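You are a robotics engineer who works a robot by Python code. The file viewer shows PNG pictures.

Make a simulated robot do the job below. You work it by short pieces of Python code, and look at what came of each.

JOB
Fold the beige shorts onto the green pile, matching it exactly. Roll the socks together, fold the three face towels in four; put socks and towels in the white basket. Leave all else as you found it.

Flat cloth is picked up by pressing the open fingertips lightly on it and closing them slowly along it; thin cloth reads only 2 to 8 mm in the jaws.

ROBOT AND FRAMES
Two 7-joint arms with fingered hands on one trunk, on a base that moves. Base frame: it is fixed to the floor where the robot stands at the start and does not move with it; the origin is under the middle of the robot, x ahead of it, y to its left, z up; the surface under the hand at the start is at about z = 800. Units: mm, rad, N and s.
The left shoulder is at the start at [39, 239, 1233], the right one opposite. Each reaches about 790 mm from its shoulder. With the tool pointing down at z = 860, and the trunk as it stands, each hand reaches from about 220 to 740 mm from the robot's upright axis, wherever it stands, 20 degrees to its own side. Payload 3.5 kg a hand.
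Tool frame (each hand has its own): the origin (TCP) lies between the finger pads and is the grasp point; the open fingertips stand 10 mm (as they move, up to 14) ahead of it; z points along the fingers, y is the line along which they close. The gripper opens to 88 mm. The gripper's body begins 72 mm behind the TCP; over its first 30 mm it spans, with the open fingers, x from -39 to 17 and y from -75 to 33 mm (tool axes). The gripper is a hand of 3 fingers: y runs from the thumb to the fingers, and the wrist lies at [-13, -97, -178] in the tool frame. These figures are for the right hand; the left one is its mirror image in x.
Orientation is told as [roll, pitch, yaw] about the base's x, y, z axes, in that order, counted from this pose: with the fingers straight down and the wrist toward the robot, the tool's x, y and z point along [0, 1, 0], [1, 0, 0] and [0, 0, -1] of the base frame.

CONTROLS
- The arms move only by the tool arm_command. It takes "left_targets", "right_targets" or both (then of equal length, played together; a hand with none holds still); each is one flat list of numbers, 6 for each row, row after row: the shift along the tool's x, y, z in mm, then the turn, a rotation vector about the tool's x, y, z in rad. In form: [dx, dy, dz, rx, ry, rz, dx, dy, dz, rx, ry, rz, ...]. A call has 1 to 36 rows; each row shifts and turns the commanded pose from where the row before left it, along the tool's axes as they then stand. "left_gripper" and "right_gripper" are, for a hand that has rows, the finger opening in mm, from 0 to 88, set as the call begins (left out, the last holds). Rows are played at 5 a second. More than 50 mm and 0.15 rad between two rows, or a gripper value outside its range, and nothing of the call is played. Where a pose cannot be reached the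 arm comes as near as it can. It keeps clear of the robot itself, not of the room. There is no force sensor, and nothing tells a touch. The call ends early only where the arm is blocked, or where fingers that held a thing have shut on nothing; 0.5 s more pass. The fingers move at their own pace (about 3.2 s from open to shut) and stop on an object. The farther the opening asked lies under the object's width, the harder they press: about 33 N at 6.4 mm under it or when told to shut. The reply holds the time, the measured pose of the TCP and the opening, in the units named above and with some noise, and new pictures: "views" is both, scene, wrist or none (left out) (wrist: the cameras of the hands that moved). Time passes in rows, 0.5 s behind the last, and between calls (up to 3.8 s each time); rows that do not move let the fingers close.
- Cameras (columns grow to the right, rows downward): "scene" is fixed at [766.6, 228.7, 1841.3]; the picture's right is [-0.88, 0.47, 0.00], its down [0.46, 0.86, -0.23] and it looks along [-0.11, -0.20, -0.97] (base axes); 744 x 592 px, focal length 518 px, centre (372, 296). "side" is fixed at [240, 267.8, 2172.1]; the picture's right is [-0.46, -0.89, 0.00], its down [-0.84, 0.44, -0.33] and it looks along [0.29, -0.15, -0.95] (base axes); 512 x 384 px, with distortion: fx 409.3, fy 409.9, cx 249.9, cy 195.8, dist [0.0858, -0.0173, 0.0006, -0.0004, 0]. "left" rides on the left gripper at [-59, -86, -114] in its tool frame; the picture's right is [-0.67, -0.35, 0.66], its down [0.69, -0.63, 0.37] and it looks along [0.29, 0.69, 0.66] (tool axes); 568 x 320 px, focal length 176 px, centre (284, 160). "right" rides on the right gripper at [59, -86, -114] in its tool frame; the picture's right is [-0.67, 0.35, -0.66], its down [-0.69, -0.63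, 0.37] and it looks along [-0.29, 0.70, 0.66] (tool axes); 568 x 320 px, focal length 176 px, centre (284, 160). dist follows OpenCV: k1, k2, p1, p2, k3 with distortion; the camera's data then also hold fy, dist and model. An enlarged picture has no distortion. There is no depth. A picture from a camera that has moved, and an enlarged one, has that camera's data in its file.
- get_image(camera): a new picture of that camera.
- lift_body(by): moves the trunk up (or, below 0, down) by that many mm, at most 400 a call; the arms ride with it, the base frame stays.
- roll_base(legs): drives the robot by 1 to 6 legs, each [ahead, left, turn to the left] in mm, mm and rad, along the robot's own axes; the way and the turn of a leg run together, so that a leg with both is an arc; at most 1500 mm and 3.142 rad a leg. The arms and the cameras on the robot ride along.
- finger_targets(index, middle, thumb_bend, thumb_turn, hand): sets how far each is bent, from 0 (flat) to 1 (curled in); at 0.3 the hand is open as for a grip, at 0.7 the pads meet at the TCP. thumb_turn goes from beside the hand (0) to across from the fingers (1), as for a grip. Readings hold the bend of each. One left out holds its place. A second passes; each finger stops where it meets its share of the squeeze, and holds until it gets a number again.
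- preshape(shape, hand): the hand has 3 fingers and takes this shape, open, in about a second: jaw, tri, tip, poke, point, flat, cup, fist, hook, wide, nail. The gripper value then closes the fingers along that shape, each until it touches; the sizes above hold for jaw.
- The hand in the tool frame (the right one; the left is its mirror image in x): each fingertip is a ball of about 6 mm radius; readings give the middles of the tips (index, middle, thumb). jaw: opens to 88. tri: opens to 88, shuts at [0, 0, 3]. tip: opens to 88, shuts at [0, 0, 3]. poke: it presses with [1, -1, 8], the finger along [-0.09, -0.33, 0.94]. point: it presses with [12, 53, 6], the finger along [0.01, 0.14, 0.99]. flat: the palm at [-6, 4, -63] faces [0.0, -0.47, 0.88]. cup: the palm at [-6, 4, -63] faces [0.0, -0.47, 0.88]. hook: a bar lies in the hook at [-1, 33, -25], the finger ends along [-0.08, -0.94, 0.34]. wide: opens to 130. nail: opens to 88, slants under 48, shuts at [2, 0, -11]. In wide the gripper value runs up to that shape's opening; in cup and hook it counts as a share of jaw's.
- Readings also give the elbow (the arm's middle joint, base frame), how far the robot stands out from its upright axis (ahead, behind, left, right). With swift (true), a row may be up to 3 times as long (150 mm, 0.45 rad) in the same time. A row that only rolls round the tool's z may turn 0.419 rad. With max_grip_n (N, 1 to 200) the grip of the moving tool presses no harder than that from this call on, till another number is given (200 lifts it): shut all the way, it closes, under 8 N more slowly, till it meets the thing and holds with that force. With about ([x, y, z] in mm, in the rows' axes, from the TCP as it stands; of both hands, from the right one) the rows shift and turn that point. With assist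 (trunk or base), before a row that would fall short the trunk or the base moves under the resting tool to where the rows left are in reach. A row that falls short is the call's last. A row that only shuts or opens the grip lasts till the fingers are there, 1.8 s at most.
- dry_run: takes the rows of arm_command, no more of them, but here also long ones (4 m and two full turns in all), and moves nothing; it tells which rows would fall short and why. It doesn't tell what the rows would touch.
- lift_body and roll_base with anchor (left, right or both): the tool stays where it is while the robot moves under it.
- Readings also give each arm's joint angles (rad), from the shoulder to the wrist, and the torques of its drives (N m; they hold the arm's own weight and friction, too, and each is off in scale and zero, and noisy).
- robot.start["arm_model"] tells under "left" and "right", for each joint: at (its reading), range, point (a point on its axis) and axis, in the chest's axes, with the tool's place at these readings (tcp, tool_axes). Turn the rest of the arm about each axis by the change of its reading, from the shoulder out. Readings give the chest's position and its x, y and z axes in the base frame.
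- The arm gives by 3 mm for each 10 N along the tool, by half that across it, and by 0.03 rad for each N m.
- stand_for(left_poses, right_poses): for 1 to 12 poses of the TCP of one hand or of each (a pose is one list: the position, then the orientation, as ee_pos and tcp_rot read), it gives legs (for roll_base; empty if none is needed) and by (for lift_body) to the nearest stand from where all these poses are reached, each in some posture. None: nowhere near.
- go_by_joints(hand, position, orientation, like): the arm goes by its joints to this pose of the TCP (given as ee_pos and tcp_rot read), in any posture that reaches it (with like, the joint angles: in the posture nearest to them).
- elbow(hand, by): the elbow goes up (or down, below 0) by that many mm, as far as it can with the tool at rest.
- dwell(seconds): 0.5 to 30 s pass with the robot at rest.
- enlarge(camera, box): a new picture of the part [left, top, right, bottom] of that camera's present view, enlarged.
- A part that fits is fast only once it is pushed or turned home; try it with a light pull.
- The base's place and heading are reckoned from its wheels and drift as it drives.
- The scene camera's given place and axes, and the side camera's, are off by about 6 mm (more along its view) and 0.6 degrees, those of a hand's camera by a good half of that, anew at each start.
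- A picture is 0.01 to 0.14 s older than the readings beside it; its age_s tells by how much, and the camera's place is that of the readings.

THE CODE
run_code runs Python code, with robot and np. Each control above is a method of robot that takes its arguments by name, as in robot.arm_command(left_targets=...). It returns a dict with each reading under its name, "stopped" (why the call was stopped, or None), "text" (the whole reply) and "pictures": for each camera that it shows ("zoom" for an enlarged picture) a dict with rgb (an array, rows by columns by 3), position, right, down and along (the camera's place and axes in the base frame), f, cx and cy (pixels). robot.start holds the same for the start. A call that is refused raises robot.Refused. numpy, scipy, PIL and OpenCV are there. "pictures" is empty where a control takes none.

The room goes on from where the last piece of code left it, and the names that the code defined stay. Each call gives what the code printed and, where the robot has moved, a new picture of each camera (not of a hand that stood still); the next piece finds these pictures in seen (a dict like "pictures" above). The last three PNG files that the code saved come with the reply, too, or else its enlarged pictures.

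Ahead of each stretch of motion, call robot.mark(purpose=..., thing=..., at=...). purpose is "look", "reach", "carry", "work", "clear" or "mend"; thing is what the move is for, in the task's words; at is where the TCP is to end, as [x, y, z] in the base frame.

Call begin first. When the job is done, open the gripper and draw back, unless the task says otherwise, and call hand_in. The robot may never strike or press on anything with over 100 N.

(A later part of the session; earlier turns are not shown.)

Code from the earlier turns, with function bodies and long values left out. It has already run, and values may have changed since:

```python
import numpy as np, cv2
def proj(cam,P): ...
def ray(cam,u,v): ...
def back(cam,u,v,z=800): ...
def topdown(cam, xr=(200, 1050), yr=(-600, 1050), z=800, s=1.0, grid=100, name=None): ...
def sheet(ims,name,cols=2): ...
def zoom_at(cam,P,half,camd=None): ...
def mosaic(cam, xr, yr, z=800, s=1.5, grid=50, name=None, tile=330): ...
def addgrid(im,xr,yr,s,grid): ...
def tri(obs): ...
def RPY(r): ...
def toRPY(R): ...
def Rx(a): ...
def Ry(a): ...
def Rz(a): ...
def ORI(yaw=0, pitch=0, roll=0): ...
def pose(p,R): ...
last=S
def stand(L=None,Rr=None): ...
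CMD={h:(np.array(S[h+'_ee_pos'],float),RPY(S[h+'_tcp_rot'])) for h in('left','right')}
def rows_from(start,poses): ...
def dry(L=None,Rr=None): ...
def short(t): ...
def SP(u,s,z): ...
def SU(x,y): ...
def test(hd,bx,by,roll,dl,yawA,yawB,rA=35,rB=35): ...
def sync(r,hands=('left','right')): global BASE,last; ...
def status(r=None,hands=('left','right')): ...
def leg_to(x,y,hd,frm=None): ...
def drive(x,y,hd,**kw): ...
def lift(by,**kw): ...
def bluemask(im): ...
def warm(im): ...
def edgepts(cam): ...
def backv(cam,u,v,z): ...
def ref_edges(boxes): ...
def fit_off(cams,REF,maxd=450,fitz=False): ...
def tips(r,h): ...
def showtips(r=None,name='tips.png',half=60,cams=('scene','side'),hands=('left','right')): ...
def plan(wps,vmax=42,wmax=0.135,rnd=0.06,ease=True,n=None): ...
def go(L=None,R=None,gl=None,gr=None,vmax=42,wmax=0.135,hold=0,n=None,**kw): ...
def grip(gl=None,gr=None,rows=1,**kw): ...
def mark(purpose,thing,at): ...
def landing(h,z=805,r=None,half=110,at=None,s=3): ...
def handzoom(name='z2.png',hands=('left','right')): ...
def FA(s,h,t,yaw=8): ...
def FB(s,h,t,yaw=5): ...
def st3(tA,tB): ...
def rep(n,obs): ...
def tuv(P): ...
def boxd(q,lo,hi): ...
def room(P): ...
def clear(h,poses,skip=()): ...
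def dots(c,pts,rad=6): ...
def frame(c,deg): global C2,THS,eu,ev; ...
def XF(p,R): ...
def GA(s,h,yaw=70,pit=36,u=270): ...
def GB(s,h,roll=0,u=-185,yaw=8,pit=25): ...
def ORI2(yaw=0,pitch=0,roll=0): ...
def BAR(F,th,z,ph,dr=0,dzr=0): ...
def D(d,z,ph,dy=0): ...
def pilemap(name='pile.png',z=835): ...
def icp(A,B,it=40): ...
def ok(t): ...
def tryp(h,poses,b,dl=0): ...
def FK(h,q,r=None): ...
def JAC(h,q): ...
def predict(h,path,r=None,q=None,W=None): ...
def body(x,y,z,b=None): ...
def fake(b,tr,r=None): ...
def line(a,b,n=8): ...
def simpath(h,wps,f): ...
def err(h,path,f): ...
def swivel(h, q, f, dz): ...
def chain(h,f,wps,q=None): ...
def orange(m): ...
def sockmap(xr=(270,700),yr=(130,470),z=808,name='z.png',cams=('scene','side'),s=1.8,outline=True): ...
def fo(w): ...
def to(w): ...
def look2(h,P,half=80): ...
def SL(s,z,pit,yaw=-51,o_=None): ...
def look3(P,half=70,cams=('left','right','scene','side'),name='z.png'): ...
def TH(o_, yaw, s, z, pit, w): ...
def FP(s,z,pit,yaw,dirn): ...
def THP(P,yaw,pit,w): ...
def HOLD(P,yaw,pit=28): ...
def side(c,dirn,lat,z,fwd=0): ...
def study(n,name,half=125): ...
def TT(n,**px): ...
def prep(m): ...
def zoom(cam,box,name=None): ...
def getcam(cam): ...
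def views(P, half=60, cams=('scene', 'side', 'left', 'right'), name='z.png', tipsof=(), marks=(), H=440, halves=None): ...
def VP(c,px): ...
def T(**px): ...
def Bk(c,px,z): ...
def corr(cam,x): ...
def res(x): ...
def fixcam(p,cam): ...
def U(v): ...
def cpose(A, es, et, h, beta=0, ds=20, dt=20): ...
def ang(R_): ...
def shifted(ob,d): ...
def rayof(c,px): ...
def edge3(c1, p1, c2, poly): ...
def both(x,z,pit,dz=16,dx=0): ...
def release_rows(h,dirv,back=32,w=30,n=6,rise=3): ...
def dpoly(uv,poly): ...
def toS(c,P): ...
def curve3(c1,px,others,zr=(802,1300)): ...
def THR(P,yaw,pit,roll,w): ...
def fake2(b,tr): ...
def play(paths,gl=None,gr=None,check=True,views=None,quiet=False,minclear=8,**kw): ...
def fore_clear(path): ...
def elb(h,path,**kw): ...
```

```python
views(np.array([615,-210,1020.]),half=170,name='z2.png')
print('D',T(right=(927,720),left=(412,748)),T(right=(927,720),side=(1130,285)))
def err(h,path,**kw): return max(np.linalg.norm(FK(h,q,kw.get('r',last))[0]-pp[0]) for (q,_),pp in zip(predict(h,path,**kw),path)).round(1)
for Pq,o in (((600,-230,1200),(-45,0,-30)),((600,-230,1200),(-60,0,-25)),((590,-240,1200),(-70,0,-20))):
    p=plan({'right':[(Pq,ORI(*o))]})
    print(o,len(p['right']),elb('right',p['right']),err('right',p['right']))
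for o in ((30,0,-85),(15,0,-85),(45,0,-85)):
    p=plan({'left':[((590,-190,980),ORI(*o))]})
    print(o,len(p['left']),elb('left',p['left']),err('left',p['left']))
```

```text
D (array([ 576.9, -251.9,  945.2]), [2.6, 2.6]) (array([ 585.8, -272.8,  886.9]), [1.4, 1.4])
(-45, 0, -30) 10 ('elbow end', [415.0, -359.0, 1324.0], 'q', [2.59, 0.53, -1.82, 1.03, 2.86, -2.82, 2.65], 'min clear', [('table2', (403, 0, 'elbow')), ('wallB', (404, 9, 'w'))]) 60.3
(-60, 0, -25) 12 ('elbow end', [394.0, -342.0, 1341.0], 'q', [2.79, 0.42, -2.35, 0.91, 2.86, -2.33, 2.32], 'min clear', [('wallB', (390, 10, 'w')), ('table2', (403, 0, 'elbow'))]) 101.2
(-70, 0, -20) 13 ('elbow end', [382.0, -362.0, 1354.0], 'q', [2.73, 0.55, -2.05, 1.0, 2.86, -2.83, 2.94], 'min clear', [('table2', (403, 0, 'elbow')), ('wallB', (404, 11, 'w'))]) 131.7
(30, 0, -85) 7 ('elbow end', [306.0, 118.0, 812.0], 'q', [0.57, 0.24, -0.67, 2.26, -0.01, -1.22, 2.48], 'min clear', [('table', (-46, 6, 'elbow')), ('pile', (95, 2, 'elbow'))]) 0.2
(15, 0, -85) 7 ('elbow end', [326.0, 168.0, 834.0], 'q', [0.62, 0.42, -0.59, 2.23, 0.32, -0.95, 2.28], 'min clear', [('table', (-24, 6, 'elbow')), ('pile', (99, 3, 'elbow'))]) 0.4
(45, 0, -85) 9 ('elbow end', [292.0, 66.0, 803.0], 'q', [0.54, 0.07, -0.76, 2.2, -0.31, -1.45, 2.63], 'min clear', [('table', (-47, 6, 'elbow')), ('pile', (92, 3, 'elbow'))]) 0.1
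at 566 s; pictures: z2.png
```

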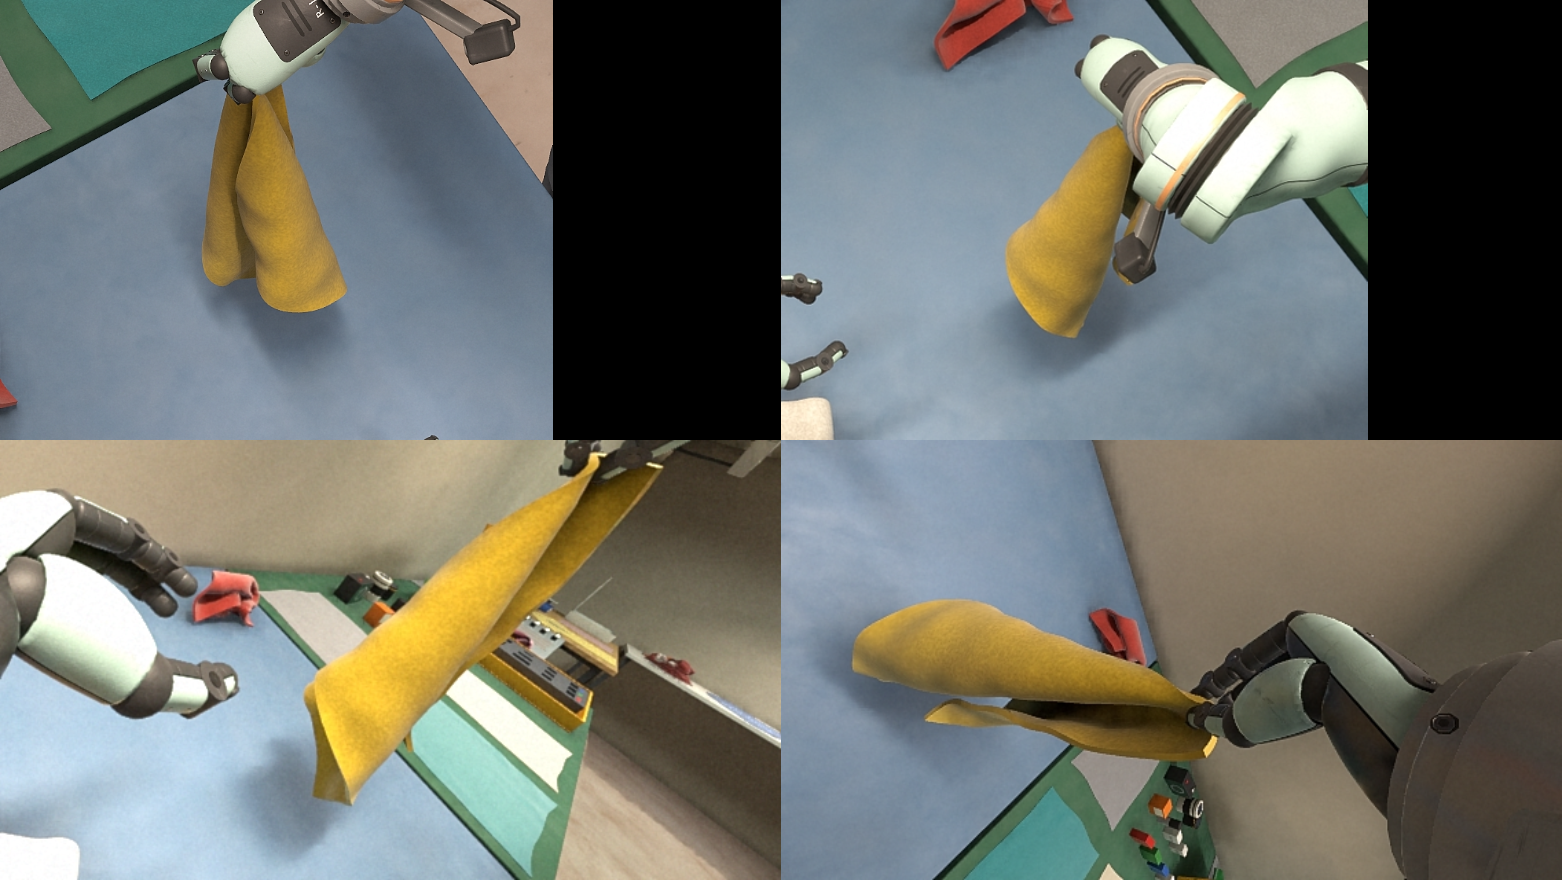

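```python
for tr in (-40,0):
  f=fake((101.8,-163,0.9),tr); print('trunk',tr)
  for Pq,o in (((580,-230,1185),(-60,0,-30)),((560,-230,1185),(-80,0,-25)),((600,-230,1185),(12,0,-65))):
    print(o,end=''); chain('right',f,[(CMD['right'][0]+[-20,0,0],CMD['right'][1]),(np.array(Pq,float),ORI(*o))])
  for o in ((30,0,-85),(10,0,-85)):
    print(o,end=''); chain('left',f,[(CMD['left'][0],CMD['left'][1]),(np.array((570,-190,965.)),ORI(*o))])
```

```text
trunk -40
(-60, 0, -30)   right err 70.4 ('elbow end', [433.0, -371.0, 1369.0], 'q', [2.2, 0.48, -1.73, 1.12, 2.86, -2.83, 2.99], 'min clear', [('wallB', (382, 15, 'w')), ('table2', (454, 7, 'elbow'))]) (387, 15, 'wrist', 'wallB')
(-80, 0, -25)   right err 121.4 ('elbow end', [396.0, -353.0, 1416.0], 'q', [2.42, 0.45, -2.1, 1.12, 2.86, -2.58, 2.93], 'min clear', [('wallB', (389, 15, 'w')), ('table2', (454, 7, 'elbow'))]) (374, 15, 'cam', 'wallB')
(12, 0, -65)   right err 0.0 ('elbow end', [434.0, -367.0, 1365.0], 'q', [2.16, 0.49, -1.69, 1.73, 2.16, -2.57, 1.93], 'min clear', [('white', (401, 15, 'w')), ('table', (417, 15, 'w'))]) (358, 15, 'cam', 'table')
(30, 0, -85)   left err 0.1 ('elbow end', [140.0, 20.0, 892.0], 'q', [-0.04, -0.15, -0.48, 1.97, 0.01, -0.51, 1.57], 'min clear', [('table', (67, 13, 'fore0')), ('white', (137, 13, 'w'))]) (113, 15, 'wrist', 'table')
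(10, 0, -85)   left err 0.4 ('elbow end', [223.0, 140.0, 901.0], 'q', [0.23, 0.27, -0.55, 1.93, 0.58, -0.47, 1.5], 'min clear', [('table', (61, 15, 'fore0')), ('white', (111, 15, 'w'))]) (113, 15, 'wrist', 'table')
trunk 0
(-60, 0, -30)   right err 54.0 ('elbow end', [407.0, -325.0, 1420.0], 'q', [2.03, 0.42, -1.69, 1.11, 2.86, -2.85, 3.0], 'min clear', [('wallB', (384, 15, 'w')), ('white', (469, 12, 'w'))]) (387, 15, 'wrist', 'wallB')
(-80, 0, -25)   right err 92.5 ('elbow end', [407.0, -340.0, 1426.0], 'q', [2.27, 0.35, -2.15, 1.1, 2.86, -2.42, 2.86], 'min clear', [('wallB', (378, 15, 'w')), ('table2', (470, 7, 'elbow'))]) (374, 15, 'cam', 'wallB')
(12, 0, -65)   right err 0.1 ('elbow end', [436.0, -362.0, 1379.0], 'q', [2.0, 0.43, -1.71, 1.7, 2.06, -2.53, 1.94], 'min clear', [('white', (401, 15, 'w')), ('table', (417, 15, 'w'))]) (358, 15, 'cam', 'table')
(30, 0, -85)   left err 0.2 ('elbow end', [126.0, 8.0, 937.0], 'q', [-0.13, -0.2, -0.42, 1.82, 0.19, -0.34, 1.27], 'min clear', [('table', (96, 13, 'fore0')), ('white', (137, 13, 'w'))]) (113, 15, 'wrist', 'table')
(10, 0, -85)   left err 0.3 ('elbow end', [212.0, 137.0, 944.0], 'q', [0.17, 0.25, -0.59, 1.77, 0.73, -0.31, 1.25], 'min clear', [('table', (90, 15, 'fore0')), ('white', (111, 15, 'w'))]) (113, 15, 'wrist', 'table')
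at 566 s; pictures: none, as the robot has not moved
```

```python
for Pq,o in (((650,-230,1190),(12,50,-45)),((660,-230,1190),(15,55,-55))):
    p=plan({'right':[(Pq,ORI(*o))]})
    print(o,len(p['right']),elb('right',p['right']),err('right',p['right']))
```

```text
(12, 50, -45) 9 ('elbow end', [468.0, -530.0, 1155.0], 'q', [1.74, 0.96, -0.91, 2.22, 1.01, -1.9, 1.17], 'min clear', [('table2', (276, 8, 'elbow')), ('table', (298, 8, 'elbow'))]) 0.2
(15, 55, -55) 10 ('elbow end', [460.0, -548.0, 1137.0], 'q', [1.65, 1.0, -0.88, 2.24, 0.83, -1.64, 0.86], 'min clear', [('table2', (258, 9, 'elbow')), ('table', (283, 9, 'elbow'))]) 0.2
at 566 s; pictures: none, as the robot has not moved
```

```python
from PIL import Image
a=getcam('scene'); b=getcam('side')
Image.fromarray(cv2.resize(a['rgb'],None,fx=1.6,fy=1.6)).save('scene.png')
Image.fromarray(cv2.resize(b['rgb'],None,fx=2,fy=2)).save('side.png')
views([620,-240,1040],half=200,H=500)
```

```text
at 566 s; pictures: scene.png, side.png, z.png
```

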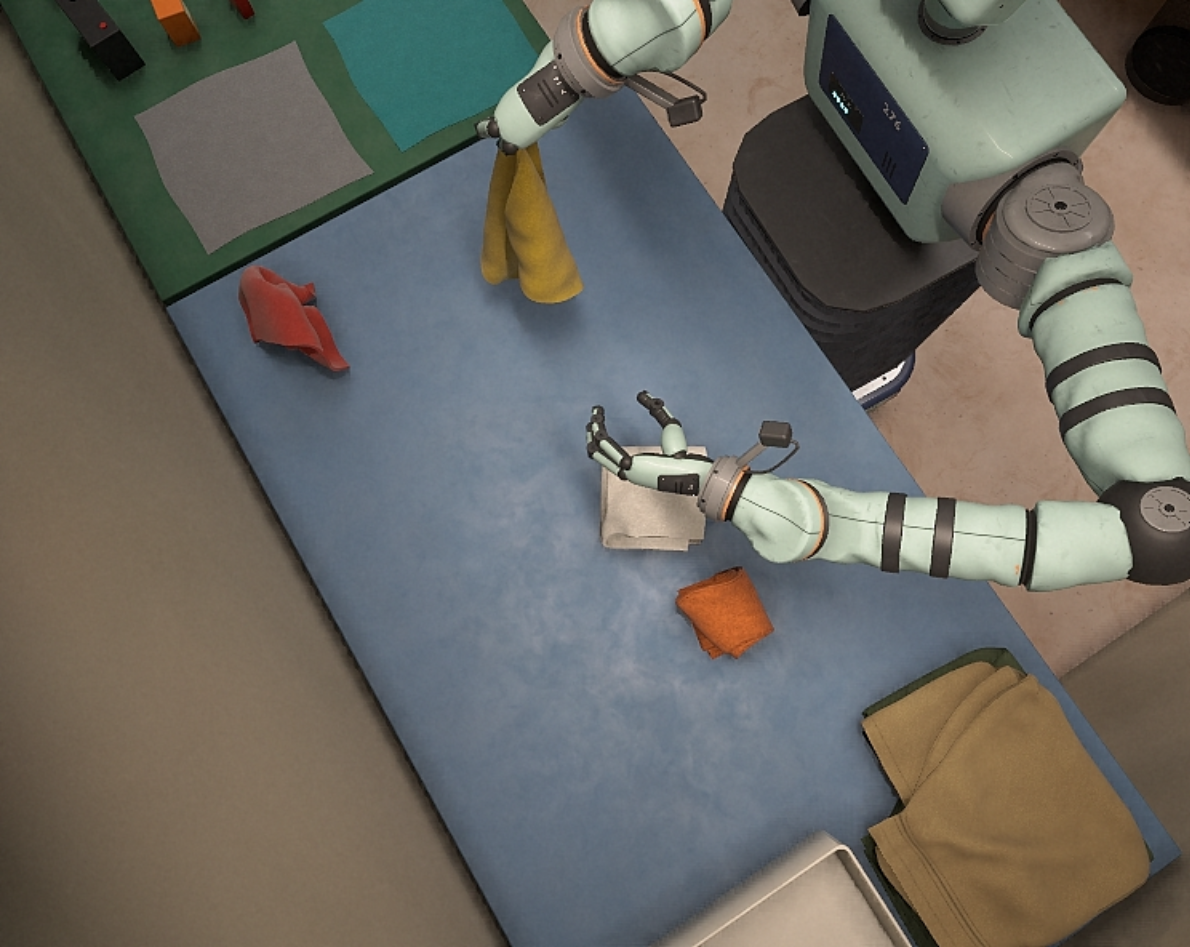

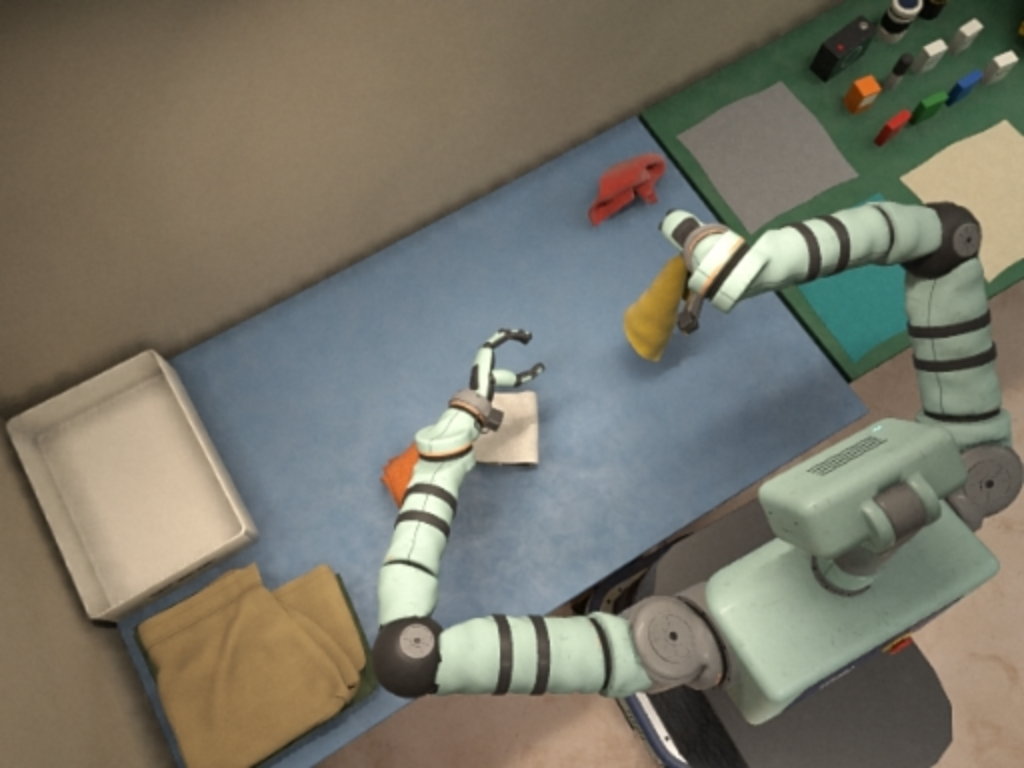

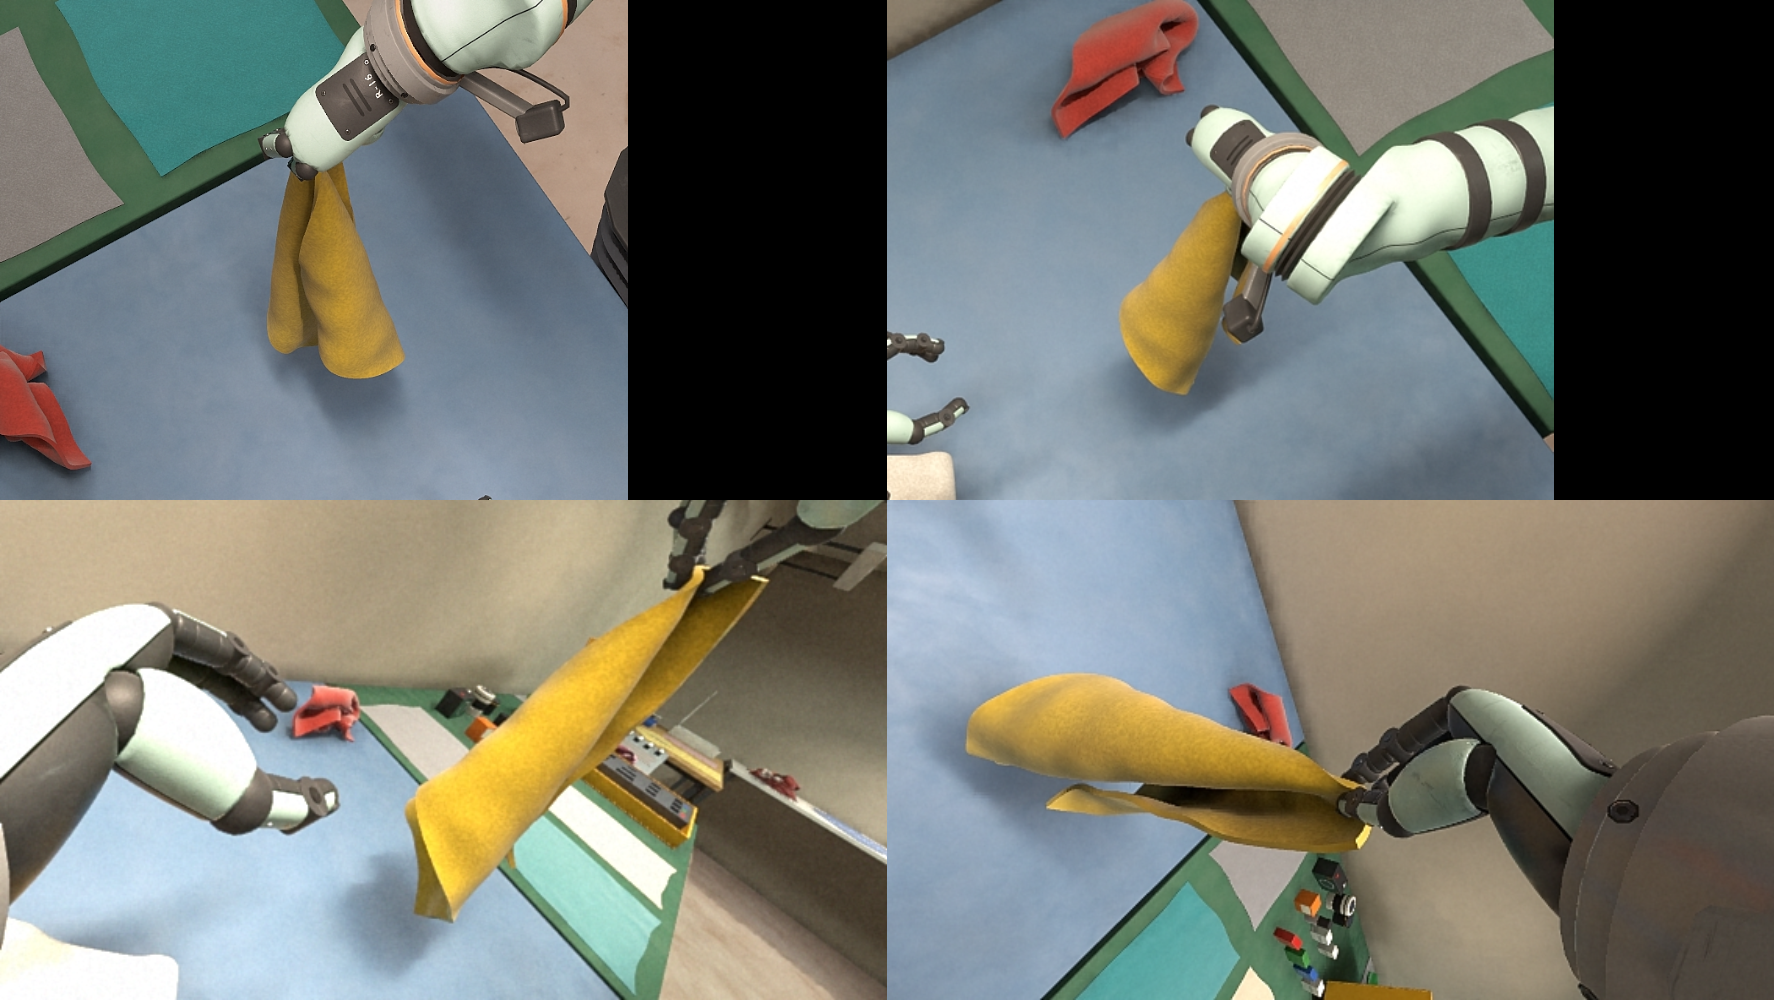

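```python
mark('work','yellow face towel',(650,-230,1190))
r=go(R=[((650,-230,1190),ORI(12,50,-45))],vmax=30,wmax=0.12,hold=3)
views([630,-240,1040],half=200,H=500)
```

```text
t 568.6 stopped None base [101.8, -169.1, 0.014] chest [138.1, -162.0, 1091.2]
right [648.9, -230.4, 1189.4] err [-1.1 -0.4 -0.6] rpy [-57.5 -32.5  52.1] w 0.0 elbow [463.0, -533.0, 1165.0] tips [[5.8, 3.1, 3.4], [-11.0, -1.4, 2.9], [0.8, -6.8, 2.6]]
at 569 s; pictures: scene, right, side, z.png
```

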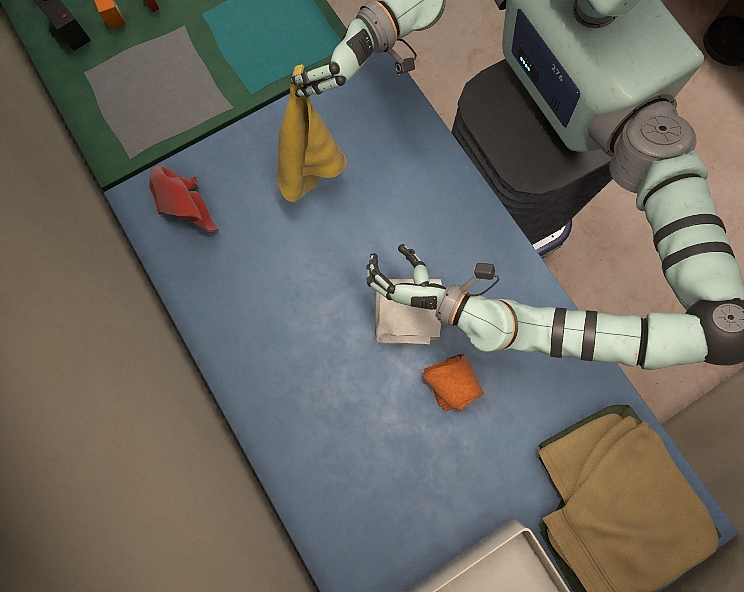

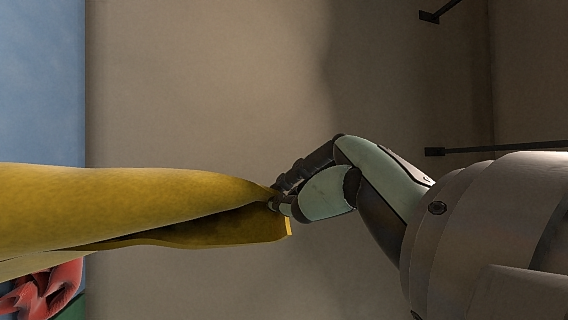

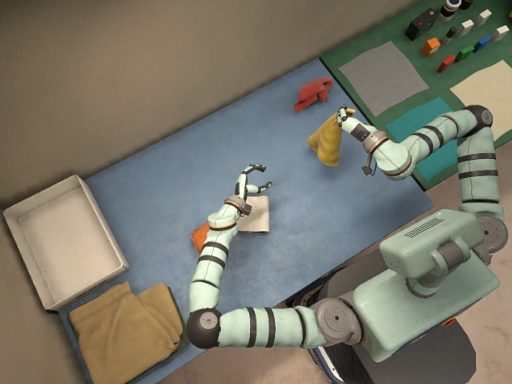

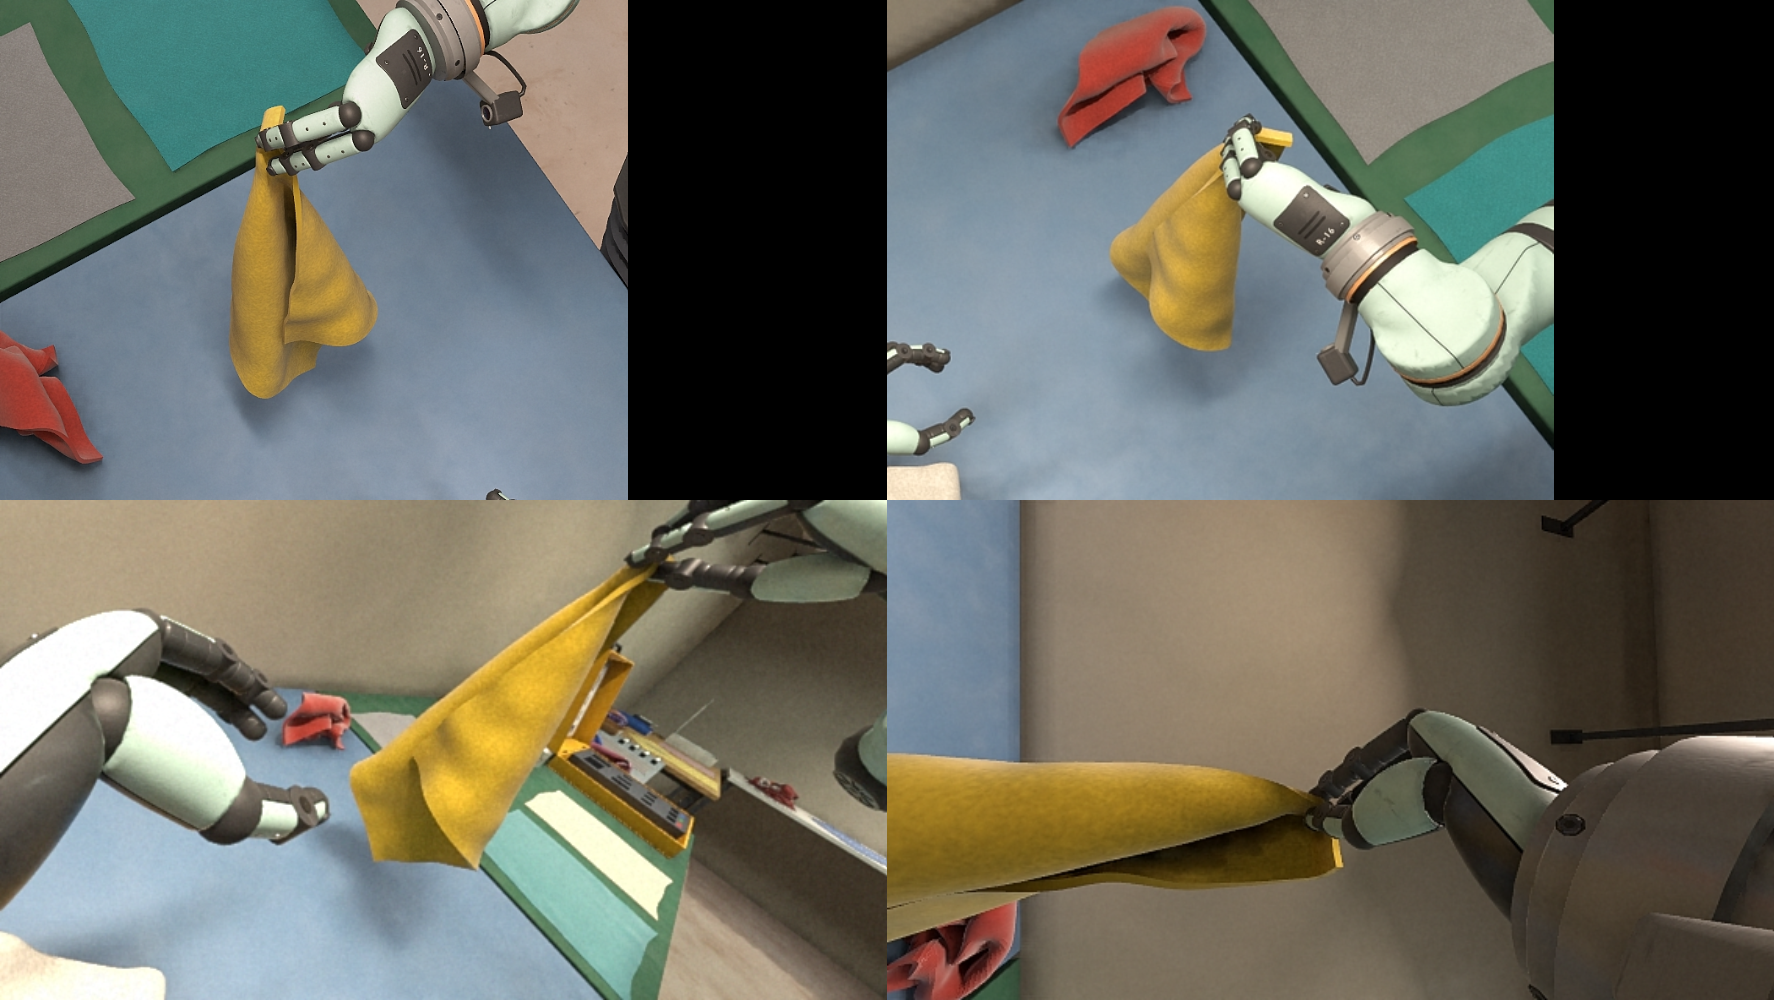

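```python
views([640,-220,980],half=115,H=500)
z=zoom_at('scene',[640,-220,1040],150,getcam('scene')); Image.fromarray(cv2.resize(z['rgb'],None,fx=1.7,fy=1.7)).save('a.png')
```

```text
right not in view
at 569 s; pictures: z.png, a.png
```

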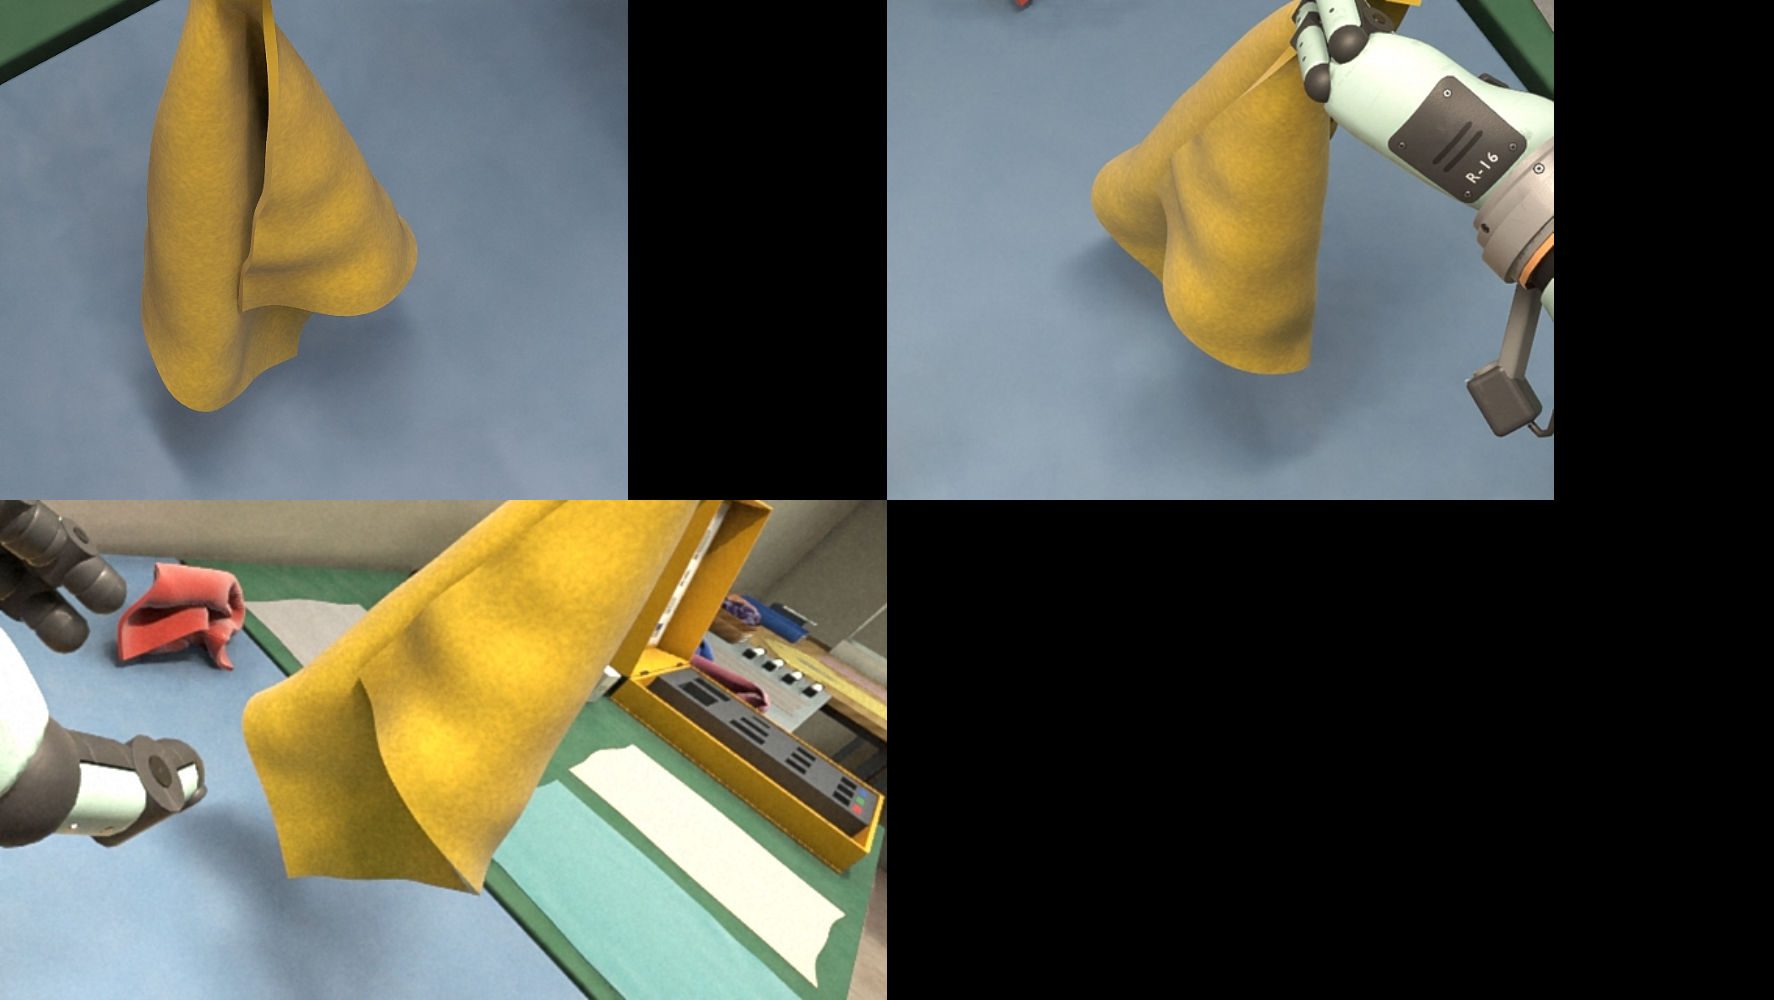

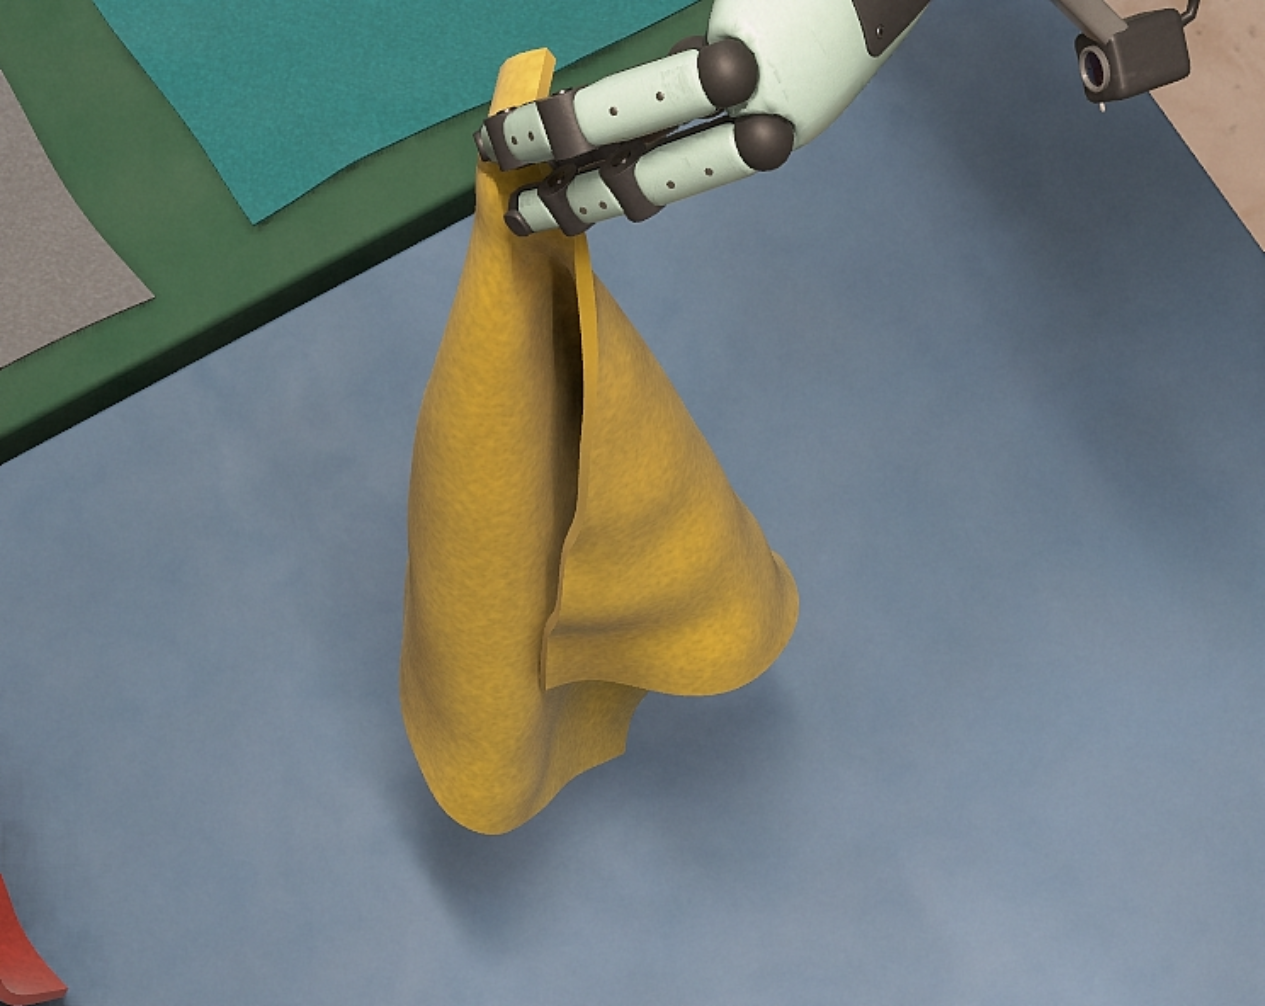

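```python
print('B',T(scene=(242,311),left=(360,679)))
B=T(scene=(242,311),left=(360,679))[0]; print(toS('side',B))
ab=[(360,679),(400,632),(425,600),(470,570),(520,532),(560,502)]
for p in [(244,270),(254,240),(257,210),(267,180),(273,100),(272,30)]:
    print('AB',edge3('scene',p,'left',ab))
bc=[(360,679),(371,700),(380,745),(400,795),(430,845),(479,893)]
for p in [(270,305),(300,310),(345,316),(390,301),(416,260)]:
    print('BC',edge3('scene',p,'left',bc))
print('C?',T(scene=(297,355),left=(288,877)))
```

```text
B (array([ 685.4, -207.9,  980.9]), [2.2, 2.2])
[1152.14830086  184.30930369]
AB (array([ 680.3, -196.9, 1039.1]), 0.1)
AB (array([ 673.1, -195.6, 1061.1]), 0.0)
AB (array([ 668.5, -196.5, 1080.8]), 0.1)
AB (array([ 662.6, -195.8, 1098.8]), 1.1)
AB (array([ 657.4, -216.6, 1102.3]), 14.4)
AB (array([ 654.2, -235.8, 1105.6]), 25.3)
BC (array([ 669.4, -213.1,  966.6]), 0.1)
BC (array([ 658. , -205.4,  964.2]), 0.1)
BC (array([ 640.9, -192.7,  964.8]), 0.0)
BC (array([ 617.8, -192.8,  957.7]), 0.0)
BC (array([ 595.8, -209.8,  949.2]), 0.2)
C? (array([ 658.4, -237.2,  849.7]), [3.2, 3.2])
at 569 s; pictures: none, as the robot has not moved
```

```python
for yaw,pos in [(60,(630,-215,1200)),(75,(620,-210,1200)),(90,(610,-210,1200)),(100,(600,-210,1200))]:
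    for pit in (50,40):
        p=plan({'right':[(pos,ORI(yaw,pit,-45))]},30,0.12)
        print(yaw,pit,err('right',p['right']),elb('right',p['right']),dry(Rr=p['right'])[:120])
for beta in (0,20,40):
  for es in [(0,-1,-0.2),(-0.4,-1,-0.2)]:
    P,R_=cpose((620,-165,985),es,(0,-0.15,1),'left',beta)
    p=plan({'left':[(P-60*R_[:,2],R_),(P,R_)]})
    print(beta,es,P.round(),err('left',p['left']),elb('left',p['left']),clear('left',p['left']),dry(L=p['left'])[:100])
```

```text
60 50 0.3 ('elbow end', [383.0, -625.0, 1175.0], 'q', [1.69, 1.39, -0.99, 2.11, 1.35, -0.32, -0.05], 'min clear', [('table2', (272, 4, 'elbow')), ('table', (305, 2, 'elbow'))]) every row is in reach
right fingertips at the last pose, as now bent (base frame): [[628.0, -209.0, 1195.0], [638.0, -21
60 40 0.3 ('elbow end', [404.0, -611.0, 1166.0], 'q', [1.66, 1.29, -0.83, 2.12, 1.39, -0.72, 0.13], 'min clear', [('table2', (281, 3, 'elbow')), ('table', (307, 0, 'elbow'))]) every row is in reach
right fingertips at the last pose, as now bent (base frame): [[628.0, -209.0, 1194.0], [638.0, -21
75 50 0.3 ('elbow end', [403.0, -619.0, 1130.0], 'q', [1.47, 1.27, -0.72, 1.96, 2.37, -0.5, -1.07], 'min clear', [('table2', (251, 10, 'elbow')), ('table', (291, 10, 'elbow'))]) every row is in reach
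right fingertips at the last pose, as now bent (base frame): [[617.0, -204.0, 1195.0], [629.0, -21
75 40 0.3 ('elbow end', [398.0, -617.0, 1163.0], 'q', [1.64, 1.32, -0.84, 2.0, 2.03, -0.55, -0.63], 'min clear', [('table2', (279, 4, 'elbow')), ('table', (307, 0, 'elbow'))]) every row is in reach
right fingertips at the last pose, as now bent (base frame): [[617.0, -205.0, 1194.0], [629.0, -21
90 50 0.3 ('elbow end', [426.0, -598.0, 1097.0], 'q', [1.39, 1.12, -0.57, 1.78, 2.75, -0.89, -1.29], 'min clear', [('table2', (218, 13, 'elbow')), ('table', (254, 13, 'elbow'))]) every row is in reach
right fingertips at the last pose, as now bent (base frame): [[605.0, -205.0, 1195.0], [619.0, -20
90 40 0.3 ('elbow end', [417.0, -605.0, 1129.0], 'q', [1.5, 1.21, -0.66, 1.85, 2.55, -0.82, -1.08], 'min clear', [('table2', (250, 12, 'elbow')), ('table', (286, 12, 'elbow'))]) every row is in reach
right fingertips at the last pose, as now bent (base frame): [[606.0, -206.0, 1194.0], [619.0, -20
100 50 0.2 ('elbow end', [449.0, -566.0, 1063.0], 'q', [1.34, 0.94, -0.39, 1.66, 2.79, -1.22, -1.18], 'min clear', [('table2', (184, 14, 'elbow')), ('table', (212, 14, 'elbow'))]) every row is in reach
right fingertips at the last pose, as now bent (base frame): [[594.0, -206.0, 1195.0], [608.0, -20
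100 40 0.3 ('elbow end', [433.0, -590.0, 1108.0], 'q', [1.45, 1.1, -0.56, 1.74, 2.72, -1.07, -1.16], 'min clear', [('table2', (229, 13, 'elbow')), ('table', (263, 13, 'elbow'))]) every row is in reach
right fingertips at the last pose, as now bent (base frame): [[595.0, -206.0, 1194.0], [609.0, -20
0 (0, -1, -0.2) [ 620. -186. 1001.] 0.3 ('elbow end', [404.0, 244.0, 956.0], 'q', [1.0, 0.82, -0.78, 2.06, 0.71, -0.62, 2.22], 'min clear', [('table', (98, 6, 'elbow')), ('sock', (107, 6, 'fore0'))]) (168, 6, 'wrist', 'table') every row is in reach
left fingertips at the last pose, as now bent (base frame): [[644.0, -190.0, 1
0 (-0.4, -1, -0.2) [ 613. -184. 1002.] 0.2 ('elbow end', [443.0, 245.0, 1120.0], 'q', [1.66, 1.04, -1.59, 1.83, 0.65, 0.27, 2.26], 'min clear', [('white', (142, 6, 'w')), ('sock', (164, 2, 'w'))]) (172, 6, 'wrist', 'table') every row is in reach
left fingertips at the last pose, as now bent (base frame): [[635.0, -197.0, 1
20 (0, -1, -0.2) [ 620. -186. 1000.] 0.3 ('elbow end', [336.0, 171.0, 841.0], 'q', [0.65, 0.43, -0.46, 1.97, 0.97, -0.46, 1.6], 'min clear', [('table', (-17, 6, 'elbow')), ('white', (61, 6, 'fore2'))]) (102, 4, 'wrist', 'table') every row is in reach
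left fingertips at the last pose, as now bent (base frame): [[644.0, -189.0, 1
20 (-0.4, -1, -0.2) [ 613. -184. 1000.] 0.3 ('elbow end', [440.0, 245.0, 1054.0], 'q', [1.41, 0.96, -1.44, 1.77, 0.87, 0.5, 1.97], 'min clear', [('white', (75, 5, 'w')), ('table', (105, 5, 'w'))]) (104, 5, 'wrist', 'table') every row is in reach
left fingertips at the last pose, as now bent (base frame): [[636.0, -196.0, 1
40 (0, -1, -0.2) [ 620. -186.  999.] 0.3 ('elbow end', [397.0, 221.0, 923.0], 'q', [0.96, 0.72, -1.06, 1.85, 1.48, 0.61, 1.01], 'min clear', [('white', (2, 7, 'w')), ('table', (32, 7, 'w'))]) (32, 7, 'wrist', 'table') every row is in reach
left fingertips at the last pose, as now bent (base frame): [[644.0, -187.0, 1
40 (-0.4, -1, -0.2) [ 613. -185. 1000.] 0.2 ('elbow end', [437.0, 227.0, 1000.0], 'q', [1.26, 0.84, -1.38, 1.7, 0.94, 0.78, 1.83], 'min clear', [('white', (4, 7, 'w')), ('table', (34, 7, 'w'))]) (34, 7, 'wrist', 'table') every row is in reach
left fingertips at the last pose, as now bent (base frame): [[636.0, -194.0, 1
at 569 s; pictures: scene, side
```

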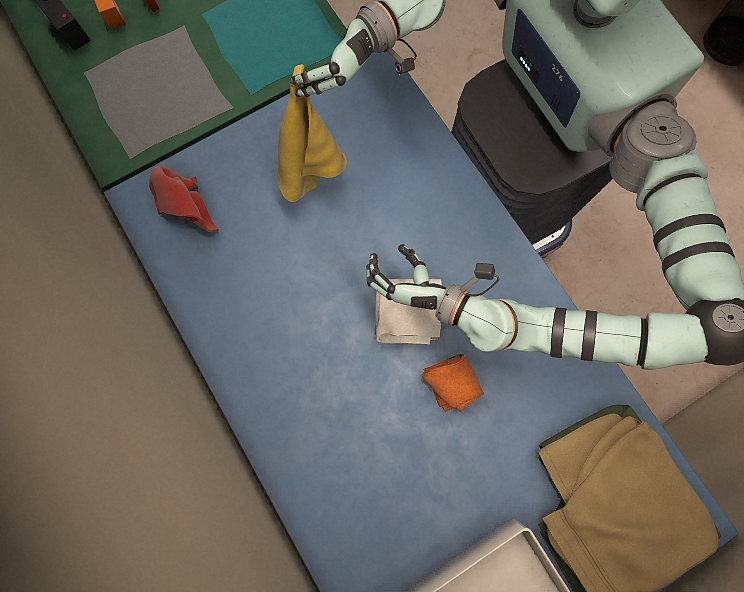

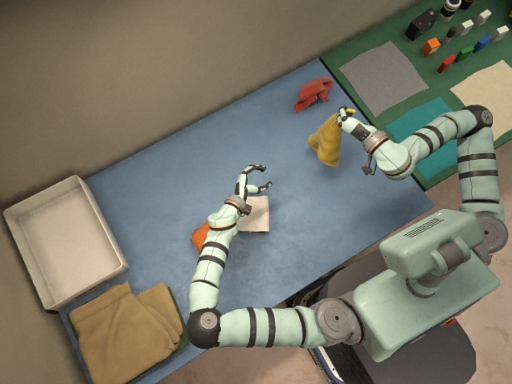

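```python
mark('work','yellow face towel',(612,-200,1215))
r=go(R=[((612,-200,1215),ORI(82,43,-45))],vmax=30,wmax=0.11,hold=3)
views([620,-190,1030],half=150,H=500)
```

```text
t 572.2 stopped None base [101.8, -169.1, 0.014] chest [138.1, -162.4, 1091.2]
right [610.6, -200.5, 1214.2] err [-1.4 -0.5 -0.8] rpy [-54.  -29.  115.2] w 0.0 elbow [416.0, -605.0, 1134.0] tips [[5.8, 3.1, 3.4], [-9.8, -1.5, 2.8], [0.8, -6.8, 2.6]]
at 573 s; pictures: scene, right, side, z.png
```

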